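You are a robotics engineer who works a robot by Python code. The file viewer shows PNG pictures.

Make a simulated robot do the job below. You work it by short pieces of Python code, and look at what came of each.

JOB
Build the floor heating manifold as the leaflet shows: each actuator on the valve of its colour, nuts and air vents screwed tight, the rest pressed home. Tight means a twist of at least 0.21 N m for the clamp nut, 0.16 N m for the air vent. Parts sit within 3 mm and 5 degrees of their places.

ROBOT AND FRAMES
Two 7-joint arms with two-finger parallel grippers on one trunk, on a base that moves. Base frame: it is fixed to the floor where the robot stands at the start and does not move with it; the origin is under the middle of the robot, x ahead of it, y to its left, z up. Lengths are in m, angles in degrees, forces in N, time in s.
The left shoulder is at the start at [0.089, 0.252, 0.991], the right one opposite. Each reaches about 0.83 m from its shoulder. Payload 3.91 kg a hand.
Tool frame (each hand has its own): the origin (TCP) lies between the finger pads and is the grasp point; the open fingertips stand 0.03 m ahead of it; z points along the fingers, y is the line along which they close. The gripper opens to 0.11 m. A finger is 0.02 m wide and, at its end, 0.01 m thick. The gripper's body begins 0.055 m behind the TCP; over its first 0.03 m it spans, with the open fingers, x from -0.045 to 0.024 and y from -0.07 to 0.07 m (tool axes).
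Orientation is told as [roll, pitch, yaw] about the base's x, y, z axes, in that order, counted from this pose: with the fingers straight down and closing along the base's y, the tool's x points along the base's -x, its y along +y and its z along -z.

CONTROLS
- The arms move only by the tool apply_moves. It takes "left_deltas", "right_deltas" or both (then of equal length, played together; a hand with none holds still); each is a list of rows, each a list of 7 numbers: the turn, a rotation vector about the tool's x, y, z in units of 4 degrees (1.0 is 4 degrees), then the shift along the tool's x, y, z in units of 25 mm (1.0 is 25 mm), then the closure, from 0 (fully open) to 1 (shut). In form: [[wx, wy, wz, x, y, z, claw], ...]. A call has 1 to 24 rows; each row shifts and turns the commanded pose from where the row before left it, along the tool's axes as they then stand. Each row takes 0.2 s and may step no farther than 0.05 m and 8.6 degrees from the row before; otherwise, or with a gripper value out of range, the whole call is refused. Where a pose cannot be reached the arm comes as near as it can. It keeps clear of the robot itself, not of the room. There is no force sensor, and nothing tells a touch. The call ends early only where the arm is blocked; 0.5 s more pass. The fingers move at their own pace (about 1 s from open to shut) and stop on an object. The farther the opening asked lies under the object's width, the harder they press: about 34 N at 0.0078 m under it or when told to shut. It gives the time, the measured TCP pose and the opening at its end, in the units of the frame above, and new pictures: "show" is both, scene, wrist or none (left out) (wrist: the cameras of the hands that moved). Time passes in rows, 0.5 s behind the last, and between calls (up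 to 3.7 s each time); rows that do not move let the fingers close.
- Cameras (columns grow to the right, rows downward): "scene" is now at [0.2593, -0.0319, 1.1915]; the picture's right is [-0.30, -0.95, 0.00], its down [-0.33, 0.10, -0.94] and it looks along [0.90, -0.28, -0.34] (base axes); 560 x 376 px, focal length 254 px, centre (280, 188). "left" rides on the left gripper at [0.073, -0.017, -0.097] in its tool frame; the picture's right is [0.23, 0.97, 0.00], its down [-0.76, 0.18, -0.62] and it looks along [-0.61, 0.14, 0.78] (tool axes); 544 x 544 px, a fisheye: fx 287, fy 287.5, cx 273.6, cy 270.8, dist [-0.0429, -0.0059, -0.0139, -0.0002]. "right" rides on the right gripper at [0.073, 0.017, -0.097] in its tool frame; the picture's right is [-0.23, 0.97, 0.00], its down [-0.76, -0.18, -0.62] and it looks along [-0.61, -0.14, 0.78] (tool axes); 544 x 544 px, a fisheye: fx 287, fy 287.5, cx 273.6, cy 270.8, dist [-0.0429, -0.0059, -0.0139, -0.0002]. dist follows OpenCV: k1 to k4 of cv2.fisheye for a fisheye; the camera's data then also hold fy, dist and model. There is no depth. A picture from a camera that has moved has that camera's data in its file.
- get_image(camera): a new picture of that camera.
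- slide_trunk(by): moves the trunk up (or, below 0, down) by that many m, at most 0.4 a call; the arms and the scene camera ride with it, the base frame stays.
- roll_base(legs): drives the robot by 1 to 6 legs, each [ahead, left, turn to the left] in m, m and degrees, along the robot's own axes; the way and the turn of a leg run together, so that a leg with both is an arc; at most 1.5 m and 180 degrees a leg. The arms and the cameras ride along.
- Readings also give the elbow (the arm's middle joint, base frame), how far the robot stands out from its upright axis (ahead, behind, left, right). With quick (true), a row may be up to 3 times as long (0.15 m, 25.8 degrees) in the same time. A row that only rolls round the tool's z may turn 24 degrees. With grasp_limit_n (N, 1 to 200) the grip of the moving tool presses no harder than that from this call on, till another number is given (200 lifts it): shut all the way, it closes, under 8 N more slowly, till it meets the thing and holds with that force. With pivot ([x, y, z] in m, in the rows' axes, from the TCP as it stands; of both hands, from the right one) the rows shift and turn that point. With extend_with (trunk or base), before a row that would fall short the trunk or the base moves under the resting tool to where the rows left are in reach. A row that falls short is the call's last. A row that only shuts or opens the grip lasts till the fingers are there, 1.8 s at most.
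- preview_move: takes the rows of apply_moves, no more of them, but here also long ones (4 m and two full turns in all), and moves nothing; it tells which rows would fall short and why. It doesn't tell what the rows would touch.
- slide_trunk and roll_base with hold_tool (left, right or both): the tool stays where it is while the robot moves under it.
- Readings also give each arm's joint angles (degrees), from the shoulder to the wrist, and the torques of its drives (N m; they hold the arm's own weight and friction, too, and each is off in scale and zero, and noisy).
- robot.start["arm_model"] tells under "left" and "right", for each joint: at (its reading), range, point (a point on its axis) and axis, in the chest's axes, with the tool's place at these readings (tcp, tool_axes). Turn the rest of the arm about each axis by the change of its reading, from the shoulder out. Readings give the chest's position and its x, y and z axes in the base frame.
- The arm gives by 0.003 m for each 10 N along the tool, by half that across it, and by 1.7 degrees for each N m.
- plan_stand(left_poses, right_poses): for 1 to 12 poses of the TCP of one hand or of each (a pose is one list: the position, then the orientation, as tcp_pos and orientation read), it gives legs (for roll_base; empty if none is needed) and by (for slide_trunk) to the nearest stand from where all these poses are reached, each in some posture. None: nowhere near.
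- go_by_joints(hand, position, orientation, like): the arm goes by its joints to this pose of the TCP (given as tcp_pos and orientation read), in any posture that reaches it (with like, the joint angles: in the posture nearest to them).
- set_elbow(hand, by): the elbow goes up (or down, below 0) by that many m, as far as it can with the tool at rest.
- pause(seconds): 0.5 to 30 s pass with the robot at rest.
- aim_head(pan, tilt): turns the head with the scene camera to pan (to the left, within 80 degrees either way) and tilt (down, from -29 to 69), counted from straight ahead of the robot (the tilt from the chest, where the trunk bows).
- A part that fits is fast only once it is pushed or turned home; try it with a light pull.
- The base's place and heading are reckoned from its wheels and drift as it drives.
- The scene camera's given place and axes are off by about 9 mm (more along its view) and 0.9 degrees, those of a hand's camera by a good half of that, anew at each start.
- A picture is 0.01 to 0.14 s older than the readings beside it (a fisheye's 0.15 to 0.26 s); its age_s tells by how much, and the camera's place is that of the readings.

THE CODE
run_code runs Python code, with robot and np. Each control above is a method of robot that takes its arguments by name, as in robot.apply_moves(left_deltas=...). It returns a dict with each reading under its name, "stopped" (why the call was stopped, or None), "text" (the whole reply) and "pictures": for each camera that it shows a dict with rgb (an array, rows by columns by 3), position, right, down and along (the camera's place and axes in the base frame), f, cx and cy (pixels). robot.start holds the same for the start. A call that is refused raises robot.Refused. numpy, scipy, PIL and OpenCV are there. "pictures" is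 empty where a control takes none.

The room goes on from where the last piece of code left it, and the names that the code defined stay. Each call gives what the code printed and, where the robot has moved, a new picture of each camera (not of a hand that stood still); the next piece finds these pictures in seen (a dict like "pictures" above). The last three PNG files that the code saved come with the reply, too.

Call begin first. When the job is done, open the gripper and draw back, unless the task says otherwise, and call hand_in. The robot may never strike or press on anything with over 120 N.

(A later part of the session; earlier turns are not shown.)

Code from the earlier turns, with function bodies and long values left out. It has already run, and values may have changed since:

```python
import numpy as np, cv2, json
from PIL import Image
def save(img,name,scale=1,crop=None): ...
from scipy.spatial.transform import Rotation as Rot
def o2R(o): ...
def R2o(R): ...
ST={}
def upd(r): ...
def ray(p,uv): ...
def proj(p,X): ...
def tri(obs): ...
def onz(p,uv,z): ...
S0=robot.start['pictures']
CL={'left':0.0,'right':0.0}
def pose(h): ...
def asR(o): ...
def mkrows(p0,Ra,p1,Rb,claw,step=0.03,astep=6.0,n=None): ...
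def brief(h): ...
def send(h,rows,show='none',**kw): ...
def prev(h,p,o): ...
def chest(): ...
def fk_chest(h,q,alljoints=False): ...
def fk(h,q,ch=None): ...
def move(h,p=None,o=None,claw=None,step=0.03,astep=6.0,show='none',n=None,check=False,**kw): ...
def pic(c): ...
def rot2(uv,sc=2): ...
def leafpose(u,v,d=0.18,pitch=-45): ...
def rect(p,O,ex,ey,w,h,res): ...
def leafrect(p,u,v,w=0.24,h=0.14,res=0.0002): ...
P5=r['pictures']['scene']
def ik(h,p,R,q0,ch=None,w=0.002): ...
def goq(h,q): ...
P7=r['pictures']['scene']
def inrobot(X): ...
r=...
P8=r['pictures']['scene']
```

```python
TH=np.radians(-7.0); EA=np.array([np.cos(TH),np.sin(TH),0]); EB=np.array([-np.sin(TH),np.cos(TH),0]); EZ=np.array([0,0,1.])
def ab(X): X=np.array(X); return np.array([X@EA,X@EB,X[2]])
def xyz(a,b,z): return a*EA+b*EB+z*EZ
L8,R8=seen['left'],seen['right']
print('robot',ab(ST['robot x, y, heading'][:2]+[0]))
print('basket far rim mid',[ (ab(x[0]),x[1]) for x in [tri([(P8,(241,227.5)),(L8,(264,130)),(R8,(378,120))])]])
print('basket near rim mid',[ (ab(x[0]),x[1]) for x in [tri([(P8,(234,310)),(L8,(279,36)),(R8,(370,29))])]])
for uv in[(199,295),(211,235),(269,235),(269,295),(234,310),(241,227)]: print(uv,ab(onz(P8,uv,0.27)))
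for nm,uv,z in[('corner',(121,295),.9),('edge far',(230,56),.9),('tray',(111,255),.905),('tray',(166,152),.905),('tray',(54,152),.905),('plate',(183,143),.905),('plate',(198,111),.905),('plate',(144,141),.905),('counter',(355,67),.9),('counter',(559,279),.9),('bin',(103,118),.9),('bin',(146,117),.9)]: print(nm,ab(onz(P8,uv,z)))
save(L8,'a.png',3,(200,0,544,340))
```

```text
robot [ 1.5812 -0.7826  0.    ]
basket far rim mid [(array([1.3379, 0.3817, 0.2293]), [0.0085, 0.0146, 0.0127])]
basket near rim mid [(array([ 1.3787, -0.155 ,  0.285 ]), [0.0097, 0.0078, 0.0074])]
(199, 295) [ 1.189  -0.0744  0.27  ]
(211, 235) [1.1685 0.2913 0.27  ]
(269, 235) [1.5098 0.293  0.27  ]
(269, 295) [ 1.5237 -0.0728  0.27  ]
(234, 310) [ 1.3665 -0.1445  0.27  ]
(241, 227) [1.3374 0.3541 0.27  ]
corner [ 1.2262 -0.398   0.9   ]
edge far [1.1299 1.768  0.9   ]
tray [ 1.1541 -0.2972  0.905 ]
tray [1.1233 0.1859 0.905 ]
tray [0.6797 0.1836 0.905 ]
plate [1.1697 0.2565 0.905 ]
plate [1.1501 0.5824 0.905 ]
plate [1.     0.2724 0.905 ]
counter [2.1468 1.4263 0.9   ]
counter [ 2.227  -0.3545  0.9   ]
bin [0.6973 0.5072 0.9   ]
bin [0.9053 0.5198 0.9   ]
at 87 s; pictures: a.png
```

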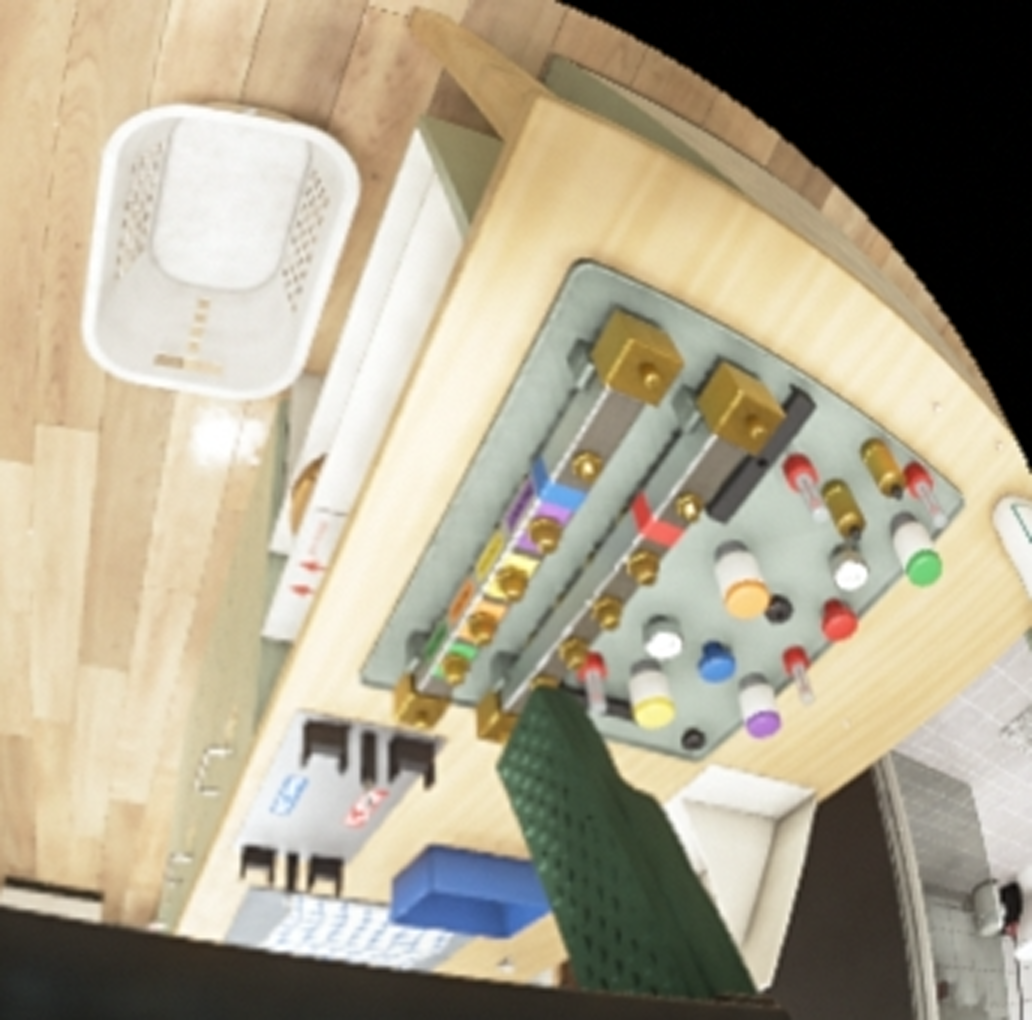

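```python
CMD={}
def sync(h): CMD[h]=pose(h)
def hd(): return ST['robot x, y, heading'][2]
def fromrobot(v):
    x,y,h_=ST['robot x, y, heading']; c,s_=np.cos(np.radians(h_)),np.sin(np.radians(h_))
    return np.array([x+c*v[0]-s_*v[1],y+s_*v[0]+c*v[1],v[2]])
def move(h,p=None,o=None,claw=None,step=0.03,astep=6.0,show='none',n=None,hold=0,quiet=False,**kw):
    p0,Ra=CMD[h]
    p=p0 if p is None else np.array(p,float); Rb=Ra if o is None else asR(o)
    if claw is not None: CL[h]=claw
    rows=mkrows(p0,Ra,p,Rb,CL[h],step,astep,n)+[[0,0,0,0,0,0,float(CL[h])]]*hold
    r=send(h,rows,show,**kw); CMD[h]=(p.copy(),Rb.copy())
    if r['stopped']:
        print(r['text']); upd(robot.pause(seconds=0.5)); sync(h); raise RuntimeError('stopped '+str(r['stopped']))
    if not quiet:
        pm,Rm=pose(h)
        print(h,'t',ST['t'],'pos',pm,'err mm',np.round((pm-p)*1000,1),'rot',np.round(np.degrees(Rot.from_matrix(Rm@Rb.T).as_rotvec()),1),'w',ST[h+'_gripper_width'],'q',ST[h+'_joint angles'])
    return r
def prev(h,p,o):
    p0,Ra=CMD[h]; rows=mkrows(p0,Ra,p,asR(o),CL[h],step=0.1,astep=20)
    return robot.preview_move(**{h+'_deltas':rows})['text']
upd(robot.pause(seconds=0.5)); sync('left'); sync('right')
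p=fromrobot([0.50,-0.12,1.12]); print(prev('right',p,[0,8,hd()]))
move('right',p,[0,8,hd()],hold=2); F=pic('right'); save(F,'a.png',4,(150,0,450,200))
```

```text
every row is in reach
right t 90.3 pos [ 1.6538 -0.4877  1.1198] err mm [ 0.6 -0.2 -0.2] rot [-0.   0.   0.2] w 0.1098 q [100.9, 22.7, -85.7, 76.9, 98.0, -100.6, 55.2]
at 90 s; pictures: scene, right, a.png
```

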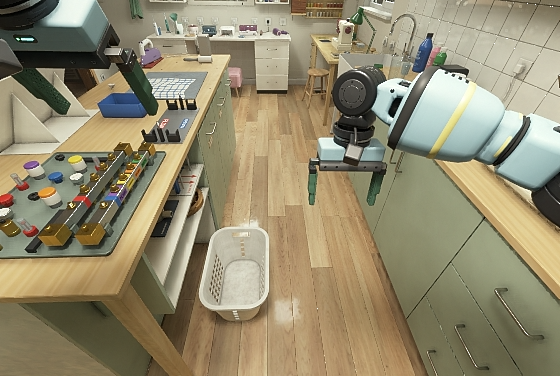

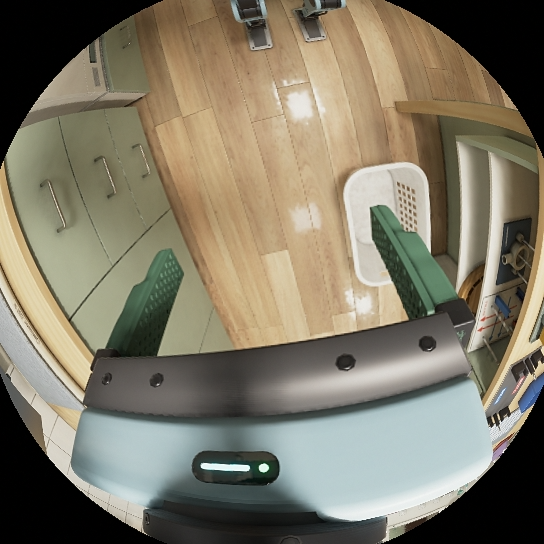

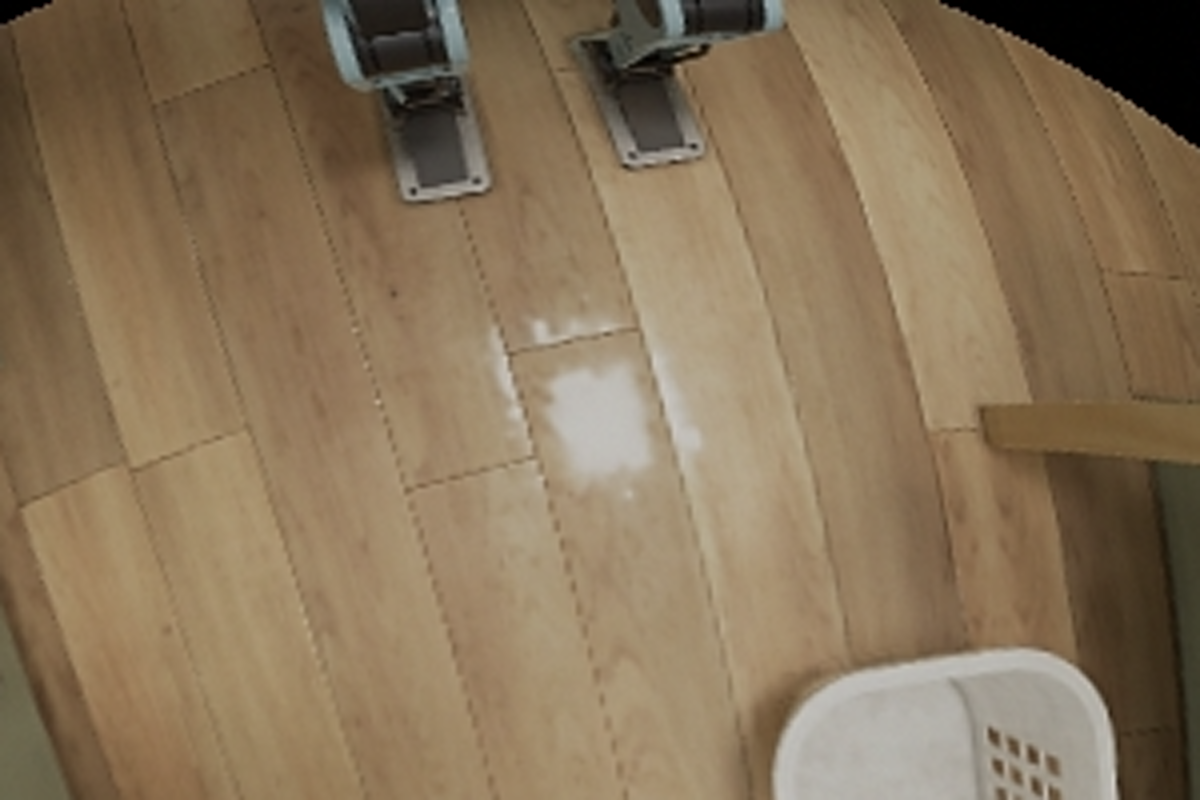

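```python
for uv in[(403,203),(492,192),(625,167),(705,158),(572,40)]: print(inrobot(onz(F,(150+uv[0]/4,uv[1]/4),0.015)))
# knees at start (trunk low)
x=tri([(S0['right'],(316,48)),(S0['left'],(301,30))]);print('knee low',x)
x=tri([(S0['right'],(375,28)),(S0['left'],(301,30))]);print('knee low',x)
x=tri([(S0['right'],(316,48)),(S0['left'],(210,15))]);print('knee low',x)
TH=np.radians(-4.5); EA=np.array([np.cos(TH),np.sin(TH),0]); EB=np.array([-np.sin(TH),np.cos(TH),0])
print('robot',ab(ST['robot x, y, heading'][:2]+[0]))
for uv in[(199,295),(211,235),(269,235),(269,295),(234,310),(241,227)]: print(uv,ab(onz(P8,uv,0.27)))
for uv in[(344,185),(357,275),(375,287),(385,163),(428,185)]: print('F',uv,ab(onz(F,uv,0.27)))
for nm,uv,z in[('corner',(121,295),.9),('edge far',(230,56),.9),('tray',(111,255),.905),('tray',(166,152),.905),('tray',(54,152),.905),('plate',(183,143),.905),('plate',(198,111),.905),('plate',(144,141),.905),('counter',(355,67),.9),('counter',(559,279),.9),('bin',(103,118),.9),('bin',(146,117),.9),('cab bottom',(222,228),0.08),('cab bottom',(236,155),0.08),('shelf',(173,312),0.1)]: print(nm,ab(onz(P8,uv,z)))
```

```text
[ 0.1009 -0.1619  0.015 ]
[ 0.1104 -0.071   0.015 ]
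[0.1042 0.0695 0.015 ]
[0.1024 0.1554 0.015 ]
[-0.085   0.0591  0.015 ]
knee low (array([ 0.0132,  0.1039, -0.5698]), [0.0876, 0.0876])
knee low (array([0.1041, 0.1346, 0.2424]), [0.0228, 0.0228])
knee low (array([ 0.1707, -0.1234,  0.4479]), [0.01, 0.01])
robot [ 1.5454 -0.8509  0.    ]
(199, 295) [ 1.1846 -0.1262  0.27  ]
(211, 235) [1.1801 0.2401 0.27  ]
(269, 235) [1.5211 0.2269 0.27  ]
(269, 295) [ 1.519  -0.1392  0.27  ]
(234, 310) [ 1.3589 -0.204   0.27  ]
(241, 227) [1.3516 0.2954 0.27  ]
F (344, 185) [ 1.5215 -0.1445  0.27  ]
F (357, 275) [1.527  0.2274 0.27  ]
F (375, 287) [1.4559 0.3061 0.27  ]
F (385, 163) [ 1.3591 -0.1968  0.27  ]
F (428, 185) [ 1.1935 -0.0901  0.27  ]
corner [ 1.2077 -0.4511  0.9   ]
edge far [1.206  1.7171 0.9   ]
tray [ 1.1401 -0.3472  0.905 ]
tray [1.1303 0.1367 0.905 ]
tray [0.6871 0.1538 0.905 ]
plate [1.1797 0.2053 0.905 ]
plate [1.1744 0.5316 0.905 ]
plate [1.0109 0.2285 0.905 ]
counter [2.2069 1.3314 0.9   ]
counter [ 2.2094 -0.4513  0.9   ]
bin [0.7187 0.4763 0.9   ]
bin [0.9271 0.4798 0.9   ]
cab bottom [1.187  0.4597 0.08  ]
cab bottom [1.1967 1.4055 0.08  ]
shelf [ 1.0157 -0.1239  0.1   ]
at 90 s; pictures: none, as the robot has not moved
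```

```python
move('right',fromrobot([0.44,-0.24,1.33]),[0,-25,hd()])
def legto(a,b,heading=None):
    v=inrobot(xyz(a,b,0)); t=0 if heading is None else (heading-hd()+180)%360-180
    return [float(v[0]),float(v[1]),float(t)]
def roll(legs):
    r=upd(robot.roll_base(legs=legs)); print('roll',ST['stopped'],ab(ST['robot x, y, heading'][:2]+[0]),hd(),ST['stands out']); 
    if r['stopped']: raise RuntimeError(r['text'])
    return r
roll([[0,0,175.5-hd()]])
roll([legto(1.78,-0.75)])
r=upd(robot.aim_head(pan=-35,tilt=50)); P9=r['pictures']['scene']; save(P9,'a.png',2)
```

```text
right t 92.6 pos [ 1.7659 -0.5617  1.3297] err mm [ 0.9 -0.2 -0.3] rot [0.  0.3 0. ] w 0.1098 q [120.6, 48.4, -74.3, 106.6, 92.9, -103.6, 58.4]
roll None [ 1.5475 -0.8531  0.    ] 177.1 [0.462, 0.28, 0.552, 0.555]
roll None [ 1.7754 -0.7487  0.    ] 177.2 [0.464, 0.28, 0.553, 0.554]
at 100 s; pictures: scene, right, left, a.png
```

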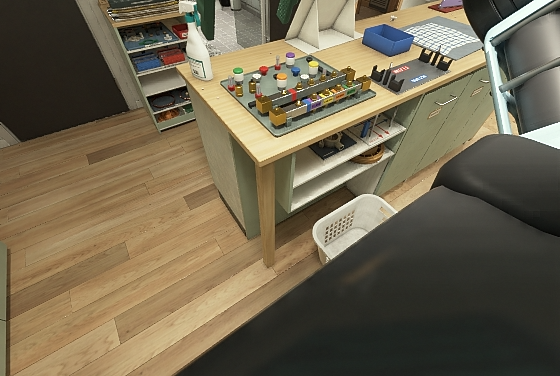

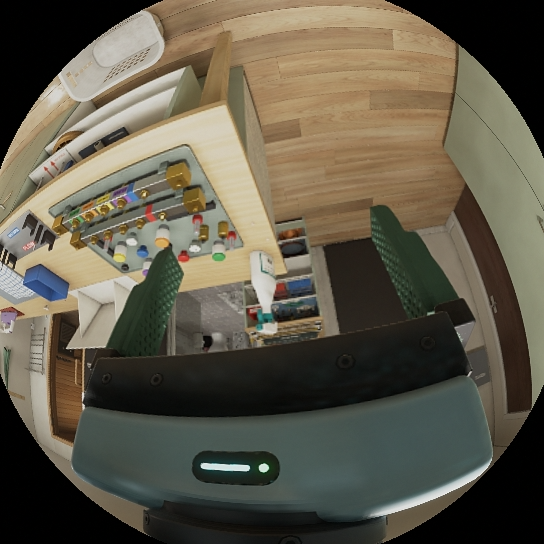

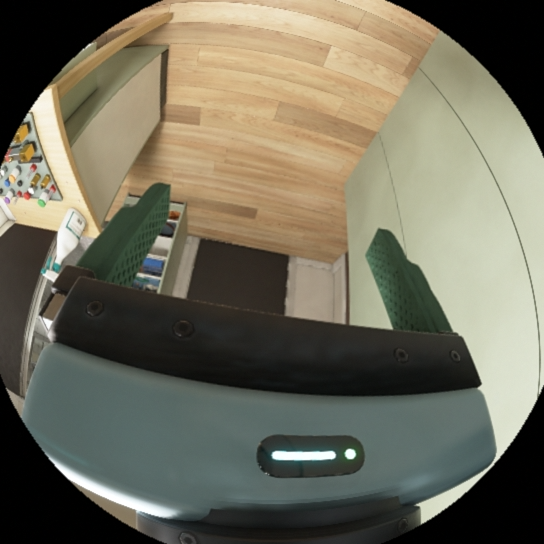

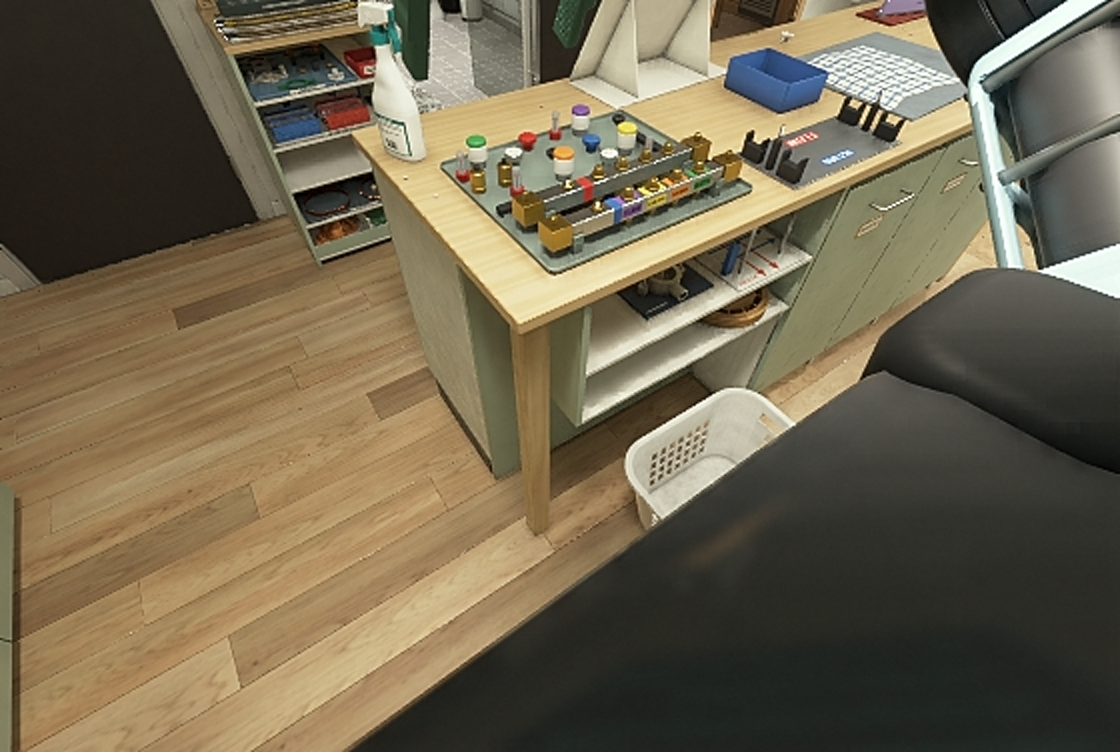

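```python
OFF=np.zeros(3)
def ab(X): X=np.array(X,float)-OFF; return np.array([X@EA,X@EB,X[2]])
def xyz(a,b,z): return OFF+a*EA+b*EB+z*EZ
def anchor(Xknown,abknown,dirb):
    global TH,EA,EB,OFF
    EB=np.array([dirb[0],dirb[1],0.]);EB/=np.linalg.norm(EB); EA=np.array([EB[1],-EB[0],0]); TH=np.arctan2(EA[1],EA[0])
    OFF=np.array([Xknown[0],Xknown[1],0])-abknown[0]*EA-abknown[1]*EB
    print('TH',np.degrees(TH),'robot',ab(ST['robot x, y, heading'][:2]+[0]),'rel heading',hd()-np.degrees(TH))
c=onz(P9,(260.5,162),0.9); e=onz(P9,(484,61),0.9); print(ab(c),ab(e),ab(onz(P9,(177,66),0.9)))
anchor(c,(1.207,-0.451),e-c)
print(ab(onz(P9,(177,66),0.9)),[ab(onz(P9,uv,0.27)) for uv in[(313,228),(366,194),(396,212)]])
```

```text
[ 1.2046 -0.4529  0.9   ] [1.1986 0.7595 0.9   ] [ 0.4605 -0.4522  0.9   ]
TH -4.2163298965284834 robot [ 1.7763 -0.7497  0.    ] rel heading 181.41632989652848
[ 0.4628 -0.4467  0.9   ] [array([ 1.2068, -0.1733,  0.27  ]), array([1.1986, 0.2264, 0.27  ]), array([1.3805, 0.2704, 0.27  ])]
at 100 s; pictures: none, as the robot has not moved
```

```python
roll([[0,0,-1.4]])
roll([legto(1.78,0.55)])
r=upd(robot.aim_head(pan=10,tilt=50)); P10=r['pictures']['scene']; save(P10,'a.png',2)
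```

```text
roll None [ 1.773  -0.7493  0.    ] 175.5 [0.462, 0.28, 0.552, 0.556]
roll None [1.7891 0.543  0.    ] 175.7 [0.462, 0.28, 0.551, 0.556]
at 114 s; pictures: scene, right, left, a.png
```

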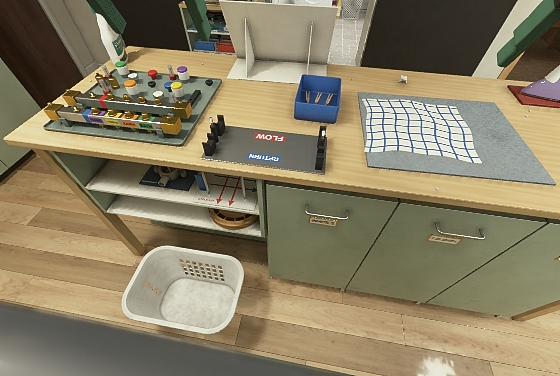

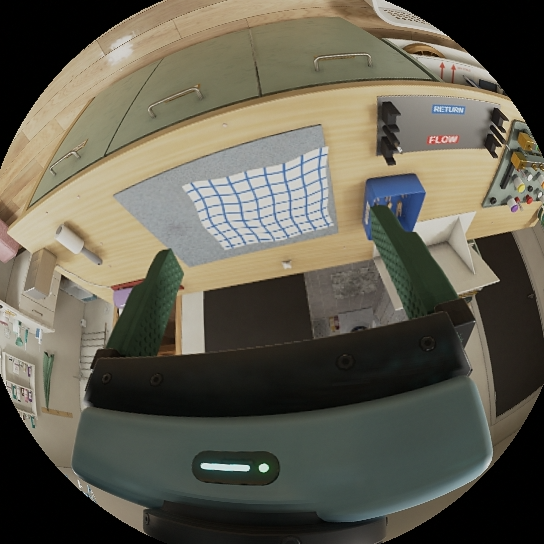

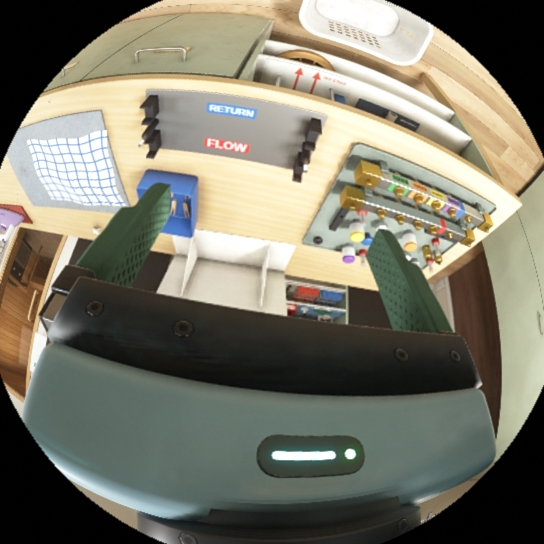

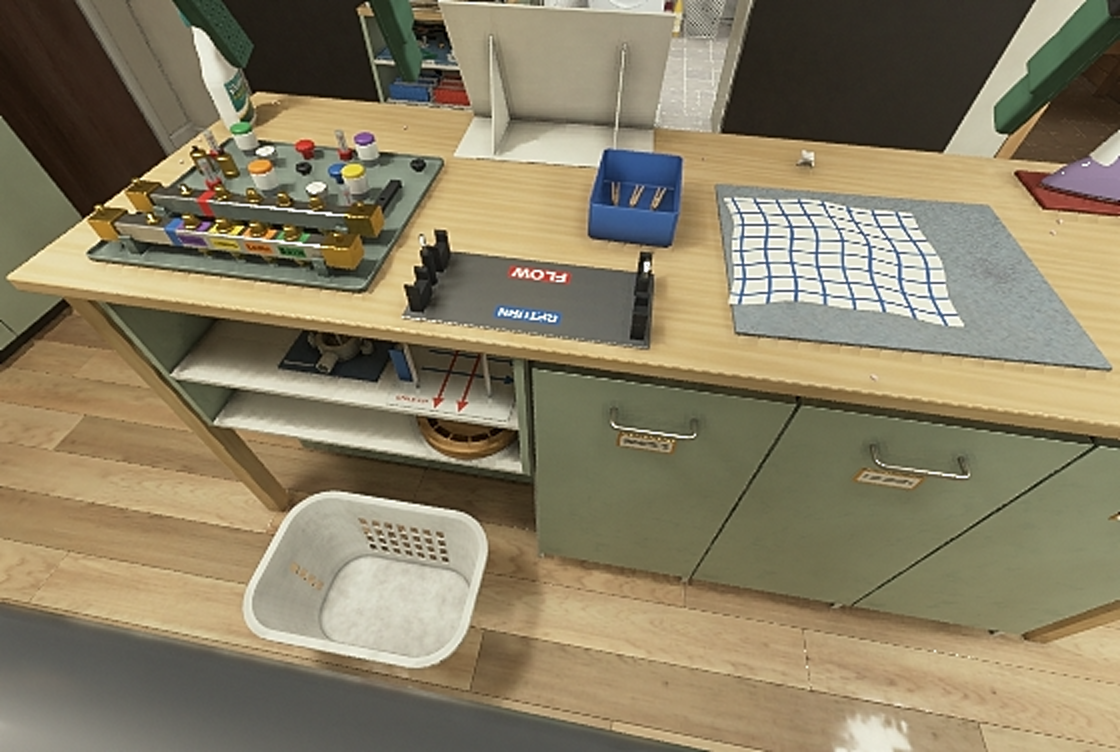

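```python
c=onz(P10,(4,139),0.9); e=onz(P10,(559,213),0.9); print(ab(c),ab(e))
anchor(c,(1.207,-0.451),e-c)
print('basket',[ab(onz(P10,uv,0.27)) for uv in[(244,270),(236,300),(226,325),(213,334),(123,300)]])
L10,R10=seen['left'],seen['right']
x=tri([(P10,(326,217)),(L10,(162,49)),(R10,(342,57))]);print('handle',ab(x[0]),x[1])
print('plate',[ab(onz(P10,uv,0.905)) for uv in[(202,158),(325,173),(328,133),(222,125)]])
x=tri([(P10,(202,158)),(L10,(326,121)),(R10,(500,103))]);print('plate corner',ab(x[0]),x[1])
x=tri([(P10,(325,173)),(L10,(147,89)),(R10,(377,96))]);print('plate corner',ab(x[0]),x[1])
```

```text
[ 1.2084 -0.4607  0.9   ] [1.2168 1.1529 0.9   ]
TH -4.5162209722888 robot [1.7825 0.5556 0.    ] rel heading 180.2162209722888
basket [array([1.2536, 0.2916, 0.27  ]), array([1.3891, 0.2932, 0.27  ]), array([1.4903, 0.281 , 0.27  ]), array([1.5308, 0.2399, 0.27  ]), array([ 1.4766, -0.1891,  0.27  ])]
handle [1.212  0.609  0.7463] [0.0055, 0.0085, 0.0117]
plate [array([1.1821, 0.2139, 0.905 ]), array([1.1784, 0.5779, 0.905 ]), array([0.996 , 0.5756, 0.905 ]), array([1.0166, 0.2203, 0.905 ])]
plate corner [1.1714 0.2097 0.895 ] [0.0023, 0.0039, 0.0027]
plate corner [1.1661 0.5808 0.8914] [0.002, 0.007, 0.0064]
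at 114 s; pictures: none, as the robot has not moved
```

```python
roll([legto(1.60,0.54)])
roll([legto(1.46,0.535)])
r=upd(robot.aim_head(pan=20,tilt=55)); P11=r['pictures']['scene']; save(P11,'a.png',2)
```

```text
roll None [1.5993 0.5405 0.    ] 175.8 [0.46, 0.28, 0.552, 0.555]
roll stopped in leg 1: the robot was blocked; the commanded pose is now the measured one [1.4786 0.5354 0.    ] 176.1 [0.463, 0.28, 0.552, 0.555]
Traceback (most recent call last):
  File "code32", line 3, in <module>
    roll([legto(1.46,0.535)])
    ~~~~^^^^^^^^^^^^^^^^^^^^^
  File "code28", line 8, in roll
    if r['stopped']: raise RuntimeError(r['text'])
                     ^^^^^^^^^^^^^^^^^^^^^^^^^^^^^
RuntimeError: t: 123.3
left_tcp_pos: [1.0593, 0.1972, 1.3292]
left_orientation: [-0.1, -24.8, 176.1]
left_gripper_width: 0.1099
left_joint angles: [118.2, 47.4, -71.1, 106.7, 91.5, -105.9, 59.2]
left_joint torques: [14.38, -1.8, 8.21, -2.37, -0.33, 0.14, 0.05]
left_elbow: [1.2481, -0.0533, 1.3533]
right_tcp_pos: [1.0919, 0.6803, 1.3305]
right_orientation: [0.3, -24.7, 175.9]
right_gripper_width: 0.1098
right_joint angles: [120.5, 48.4, -74.3, 106.7, 92.9, -103.6, 58.4]
right_joint torques: [14.58, -3.72, 6.54, -2.08, -0.52, 0.27, 0.02]
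right_elbow: [1.3245, 0.9021, 1.3574]
trunk travel left (down, up): [-0.511, 0.004]
robot x, y, heading: [1.5145, 0.4061, 176.1]
stands out: [0.463, 0.28, 0.552, 0.555]
chest position: [1.5286, 0.4063, 1.2602]
chest axes: [[-0.9879, 0.0708, -0.1379], [-0.0715, -0.9974, 0.0], [-0.1376, 0.0099, 0.9904]]
head pan, tilt: [10.0, 50.0]
stopped in leg 1: the robot was blocked; the commanded pose is now the measured one
at 123 s; pictures: scene, right, left
```

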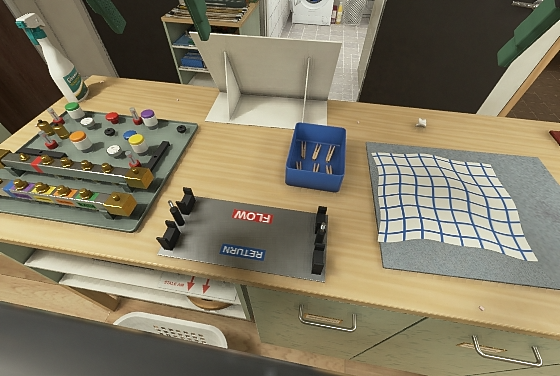

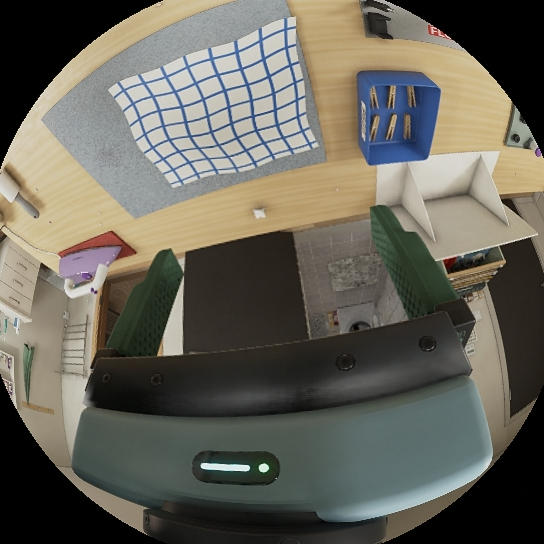

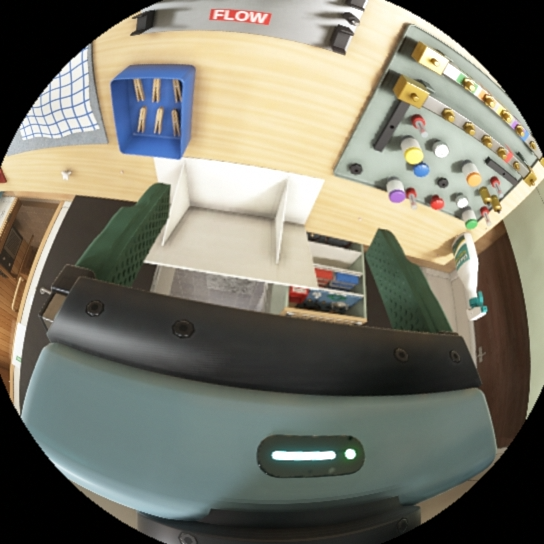

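```python
upd(robot.pause(seconds=0.5)); sync('left'); sync('right')
P11=seen['scene']
print([ab(onz(P11,uv,0.27)) for uv in[(114,322),(130,313),(170,316),(212,325),(226,345)]])
print('before',[ab(onz(P10,uv,0.27)) for uv in[(143,255),(160,246),(200,249),(234,256),(244,270)]])
print('plate',[ab(onz(P11,uv,0.905)) for uv in[(158,254),(325,281)]])
p=fromrobot([0.36,0.30,1.15]); print(prev('left',p,[0,25,hd()]))
p=fromrobot([0.33,0.35,1.10]); print(prev('left',p,[0,20,hd()]))
```

```text
[array([ 1.2594, -0.1978,  0.27  ]), array([ 1.2162, -0.1519,  0.27  ]), array([1.1966, 0.0187, 0.27  ]), array([1.1971, 0.203 , 0.27  ]), array([1.2542, 0.2814, 0.27  ])]
before [array([ 1.2687, -0.2121,  0.27  ]), array([ 1.2093, -0.1536,  0.27  ]), array([1.1892, 0.0488, 0.27  ]), array([1.1947, 0.2251, 0.27  ]), array([1.2536, 0.2916, 0.27  ])]
plate [array([1.1854, 0.2111, 0.905 ]), array([1.1787, 0.5761, 0.905 ])]
every row is in reach
every row is in reach
at 124 s; pictures: scene
```

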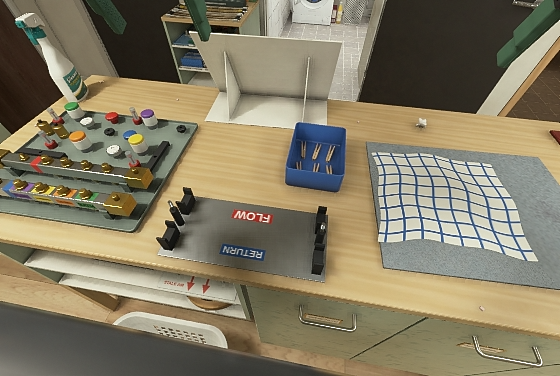

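```python
move('left',fromrobot([0.36,0.30,1.15]),[0,25,hd()],hold=2); F=pic('left'); save(F,'a.png',2)
```

```text
left t 126.2 pos [1.1365 0.134  1.1493] err mm [ 4.5 -0.3 -0.7] rot [0.1 0.3 0.3] w 0.1099 q [113.1, 55.6, -98.0, 104.7, 118.6, -107.9, 52.2]
at 126 s; pictures: scene, right, left, a.png
```

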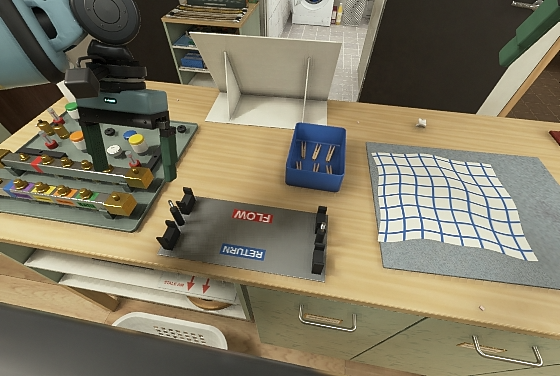

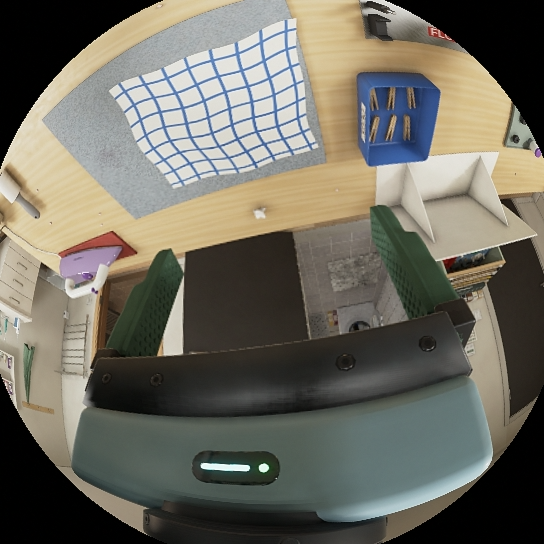

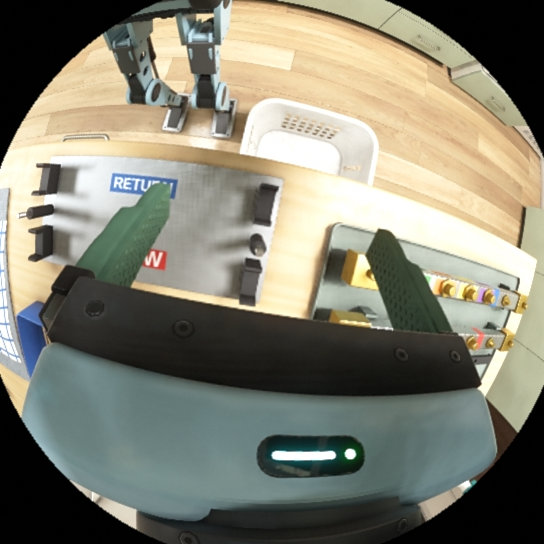

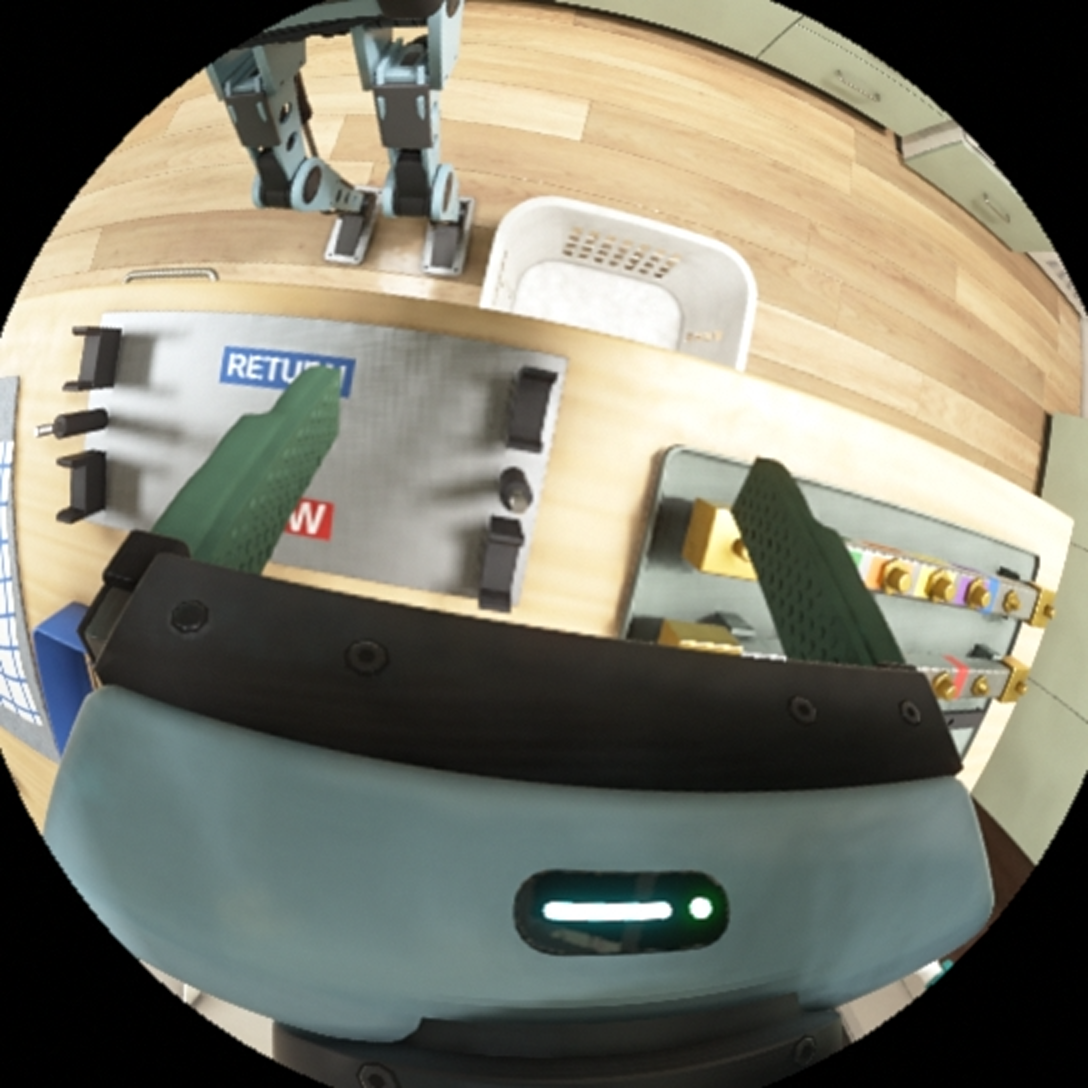

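```python
print([ab(onz(F,uv,0.27)) for uv in[(240,150),(246,122),(272,98),(330,108),(377,142),(374,180)]])
print(ST['robot x, y, heading'])
roll([[-0.02,0,0]]); upd(robot.pause(seconds=1)); sync('left'); sync('right'); print(ST['robot x, y, heading'])
```

```text
[array([1.3152, 0.31  , 0.27  ]), array([1.4223, 0.3137, 0.27  ]), array([1.5377, 0.246 , 0.27  ]), array([1.5597, 0.032 , 0.27  ]), array([ 1.4875, -0.1757,  0.27  ]), array([ 1.3348, -0.1932,  0.27  ])]
[1.5134, 0.407, 175.8]
roll None [1.4991 0.5332 0.    ] 176.0 [0.501, 0.28, 0.581, 0.555]
[1.5347, 0.4023, 176.0]
at 129 s; pictures: scene, right, left
```

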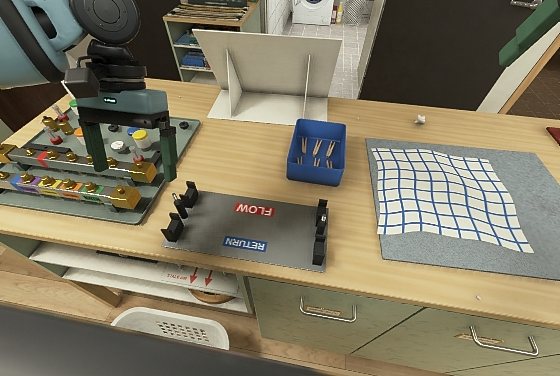

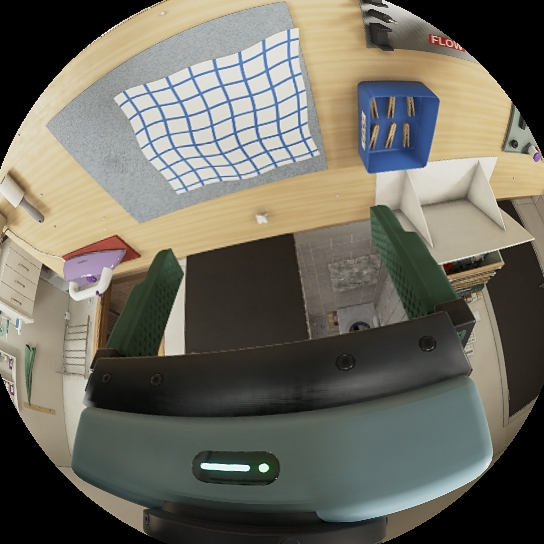

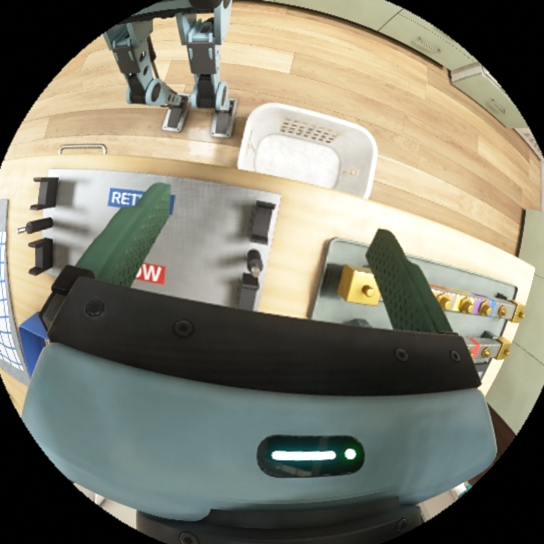

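```python
WO=xyz(1.095,0.395,0); WR=np.stack([-EA,-EB,EZ],1)
def toW(X): return (np.array(X,float)-WO)@WR
def frW(X): return WO+np.array(X,float)@WR.T
def RW(o): return WR@asR(o)
def wmove(h,p=None,o=None,**kw): return move(h,None if p is None else frW(p),None if o is None else RW(o),**kw)
def wprev(h,p,o): return prev(h,frW(p),RW(o))
def wpose(h): p,R=pose(h); return toW(p),R2o(WR.T@R)
def wcmd(h): p,R=CMD[h]; return toW(p),R2o(WR.T@R)
wmove('left',[0.0,0.12,1.22],[0,0,0])
wmove('right',[0.05,-0.40,1.25],[0,-10,0])
upd(robot.slide_trunk(by=-0.08)); upd(robot.pause(seconds=1)); sync('left'); sync('right')
print(wpose('left'),wpose('right'),toW(ST['chest position']),ST['chest axes'],ST['stands out'])
for psi in(-135,-90,-45,0,45,90,135):
    q,e=ik('left',frW([0,0,1.06]),RW([0,0,psi]),np.array(ST['left_joint angles'])+[0,0,0,0,0,0,0]); print(psi,np.round(q),round(e,4))
```

```text
left t 129.9 pos [1.1112 0.1777 1.2188] err mm [-0.4  0.9 -1.2] rot [-0.  -0.3  0. ] w 0.1099 q [120.0, 51.2, -91.1, 106.9, 108.1, -101.2, 57.0]
right t 131.0 pos [1.1032 0.699  1.2502] err mm [ 0.5 -0.1  0.2] rot [ 0.   0.2 -0.1] w 0.1098 q [112.5, 49.0, -77.3, 102.1, 96.1, -105.0, 54.5]
(array([0.0007, 0.1196, 1.1388]), array([-0.1   , -0.2   ,  0.0162])) (array([ 0.0505, -0.3991,  1.1698]), array([  0.2   , -10.3   ,  -0.0838])) [-0.3668 -0.1402  1.1776] [[-0.914, 0.0657, -0.4003], [-0.0717, -0.9974, 0.0], [-0.3992, 0.0287, 0.9164]] [0.486, 0.28, 0.576, 0.569]
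-135 [ 107.   35.  -67.  119.   95. -109.  -52.] 0.0
-90 [ 108.   36.  -68.  119.   95. -108.   -7.] 0.0
-45 [ 109.   36.  -70.  119.   95. -107.   38.] 0.0
0 [ 110.   36.  -71.  119.   96. -106.   83.] 0.0
45 [ 111.   37.  -72.  119.   96. -105.  128.] 0.0
90 [ 141.   37. -106.  119.  109.  -80.  167.] 0.0
135 [ 170.   16. -147.  114.  150.  -53.  172.] 0.184
at 133 s; pictures: scene, right, left
```

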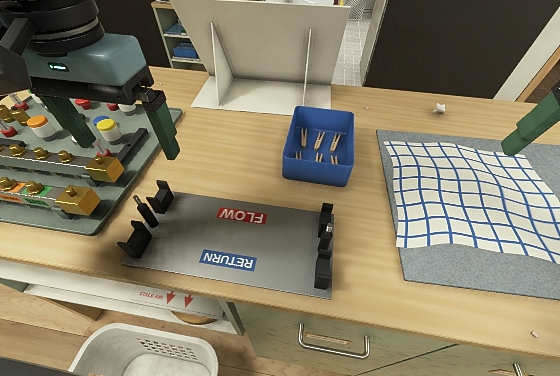

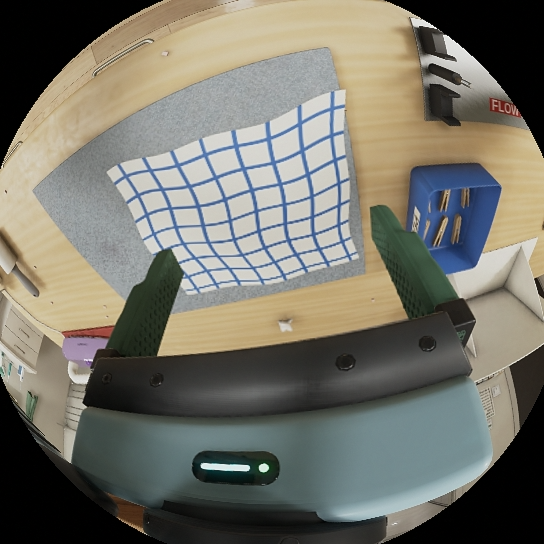

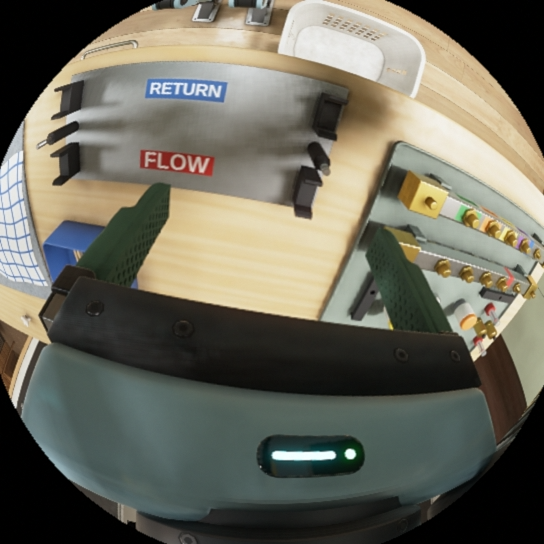

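```python
import pickle
def snap(h,wait=0.6):
    if wait: upd(robot.pause(seconds=max(0.5,wait)))
    p=dict(pic(h)); p['hand']=h; p['tool']=pose(h); p['w']=ST[h+'_gripper_width']; p['t']=ST['t']; p['base']=list(ST['robot x, y, heading']); return p
CALL=[]
views=[([0.02,0.0,1.10],[0,0,0]),([0.02,0.0,1.04],[0,0,0]),([0.0,0.03,1.05],[0,0,45]),([0.0,0.03,1.06],[0,0,80]),([0.02,0.05,1.05],[0,20,0]),([0.03,0.0,1.06],[20,10,-20]),([0.0,0.0,1.05],[0,0,-45]),([0.0,-0.02,1.05],[0,0,-90]),([0.0,0.0,1.06],[0,15,-90]),([-0.02,0.0,1.05],[0,0,-135]),([-0.02,0.0,1.05],[0,0,-179]),([0.0,0.0,1.06],[0,15,-179]),([0.0,0.05,1.07],[0,0,-100]),([0.08,0.0,1.08],[-15,-10,-20])]
for p,o in views:
    t=wprev('left',p,o)
    if 'every' not in t: print(p,o,t); continue
    wmove('left',p,o); CALL.append(snap('left'))
def sheet(ps,name,cols=4,sc=0.6):
    ims=[cv2.resize(p['rgb'] if isinstance(p,dict) else p,None,fx=sc,fy=sc,interpolation=cv2.INTER_AREA if sc<1 else cv2.INTER_CUBIC) for p in ps]
    while len(ims)%cols: ims.append(np.zeros_like(ims[0]))
    Image.fromarray(np.vstack([np.hstack(ims[i:i+cols]) for i in range(0,len(ims),cols)])).save(name)
sheet(CALL,'a.png')
```

```text
left t 134.9 pos [1.101  0.2988 1.1005] err mm [-0.1  0.8  0.5] rot [-0.1  0.   0.1] w 0.1099 q [123.1, 36.3, -81.6, 112.4, 103.3, -100.2, 77.7]
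left t 136.2 pos [1.1012 0.2981 1.0402] err mm [0.1 0.1 0.2] rot [0.  0.  0.1] w 0.1099 q [116.9, 37.3, -84.7, 115.4, 96.2, -95.6, 78.2]
left t 138.8 pos [1.1186 0.2659 1.0505] err mm [-0.  -0.6  0.5] rot [-0.2 -0.2 -0.2] w 0.1099 q [119.1, 43.5, -85.3, 120.8, 98.8, -95.7, 122.4]
left t 141.0 pos [1.1193 0.2673 1.0598] err mm [ 0.7  0.8 -0.2] rot [ 0.  -0.2  0.1] w 0.1099 q [121.6, 43.5, -86.5, 120.4, 100.8, -95.0, 157.3]
left t 144.8 pos [1.0973 0.2488 1.0511] err mm [0.2 0.7 1.1] rot [ 0.2 -0.4  0. ] w 0.1099 q [117.1, 40.4, -87.0, 102.7, 113.3, -104.0, 65.3]
left t 147.0 pos [1.0911 0.2983 1.0605] err mm [-0.  -0.5  0.5] rot [-0.  -0.3  0.1] w 0.1099 q [134.5, 23.3, -104.0, 105.4, 105.3, -102.4, 55.9]
left t 149.1 pos [1.1206 0.2963 1.0517] err mm [-0.4 -0.1  1.7] rot [-0.1  0.1 -0.2] w 0.1099 q [128.7, 38.3, -95.8, 119.3, 102.7, -87.6, 34.6]
left t 151.6 pos [1.123  0.3169 1.0504] err mm [0.4 0.6 0.4] rot [-0.2 -0.2  0.1] w 0.1099 q [126.6, 34.7, -93.3, 117.6, 102.1, -89.0, -7.8]
left t 153.1 pos [1.1221 0.2975 1.0602] err mm [1.1 1.1 0.2] rot [-0.2 -0.3  0.2] w 0.1099 q [130.4, 29.3, -97.0, 114.8, 103.2, -100.4, -6.4]
left t 155.7 pos [1.141  0.295  1.0511] err mm [0.1 0.2 1.1] rot [-0.2 -0.2  0.1] w 0.1099 q [124.5, 39.3, -89.2, 123.3, 101.8, -92.0, -51.1]
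left t 158.2 pos [1.1415 0.2942 1.0507] err mm [ 0.6 -0.6  0.7] rot [ 0.   0.  -0.3] w 0.1099 q [123.2, 39.4, -87.4, 123.5, 101.1, -93.2, -95.1]
left t 160.0 pos [1.1204 0.2963 1.0604] err mm [-0.6 -0.1  0.4] rot [-0.  -0.1 -0.1] w 0.1099 q [125.3, 40.1, -87.7, 128.8, 88.4, -91.9, -90.9]
left t 163.8 pos [1.1167 0.2469 1.0697] err mm [-0.4  0.4 -0.3] rot [-0.  -0.5  0. ] w 0.1099 q [126.2, 46.8, -89.1, 120.5, 103.5, -94.5, -26.1]
left t 167.6 pos [1.042  0.3025 1.0801] err mm [ 0.7 -0.2  0.1] rot [-0.3 -0.1  0.3] w 0.1099 q [124.7, 42.5, -89.6, 106.3, 104.7, -78.3, 42.6]
at 168 s; pictures: scene, left, a.png
```

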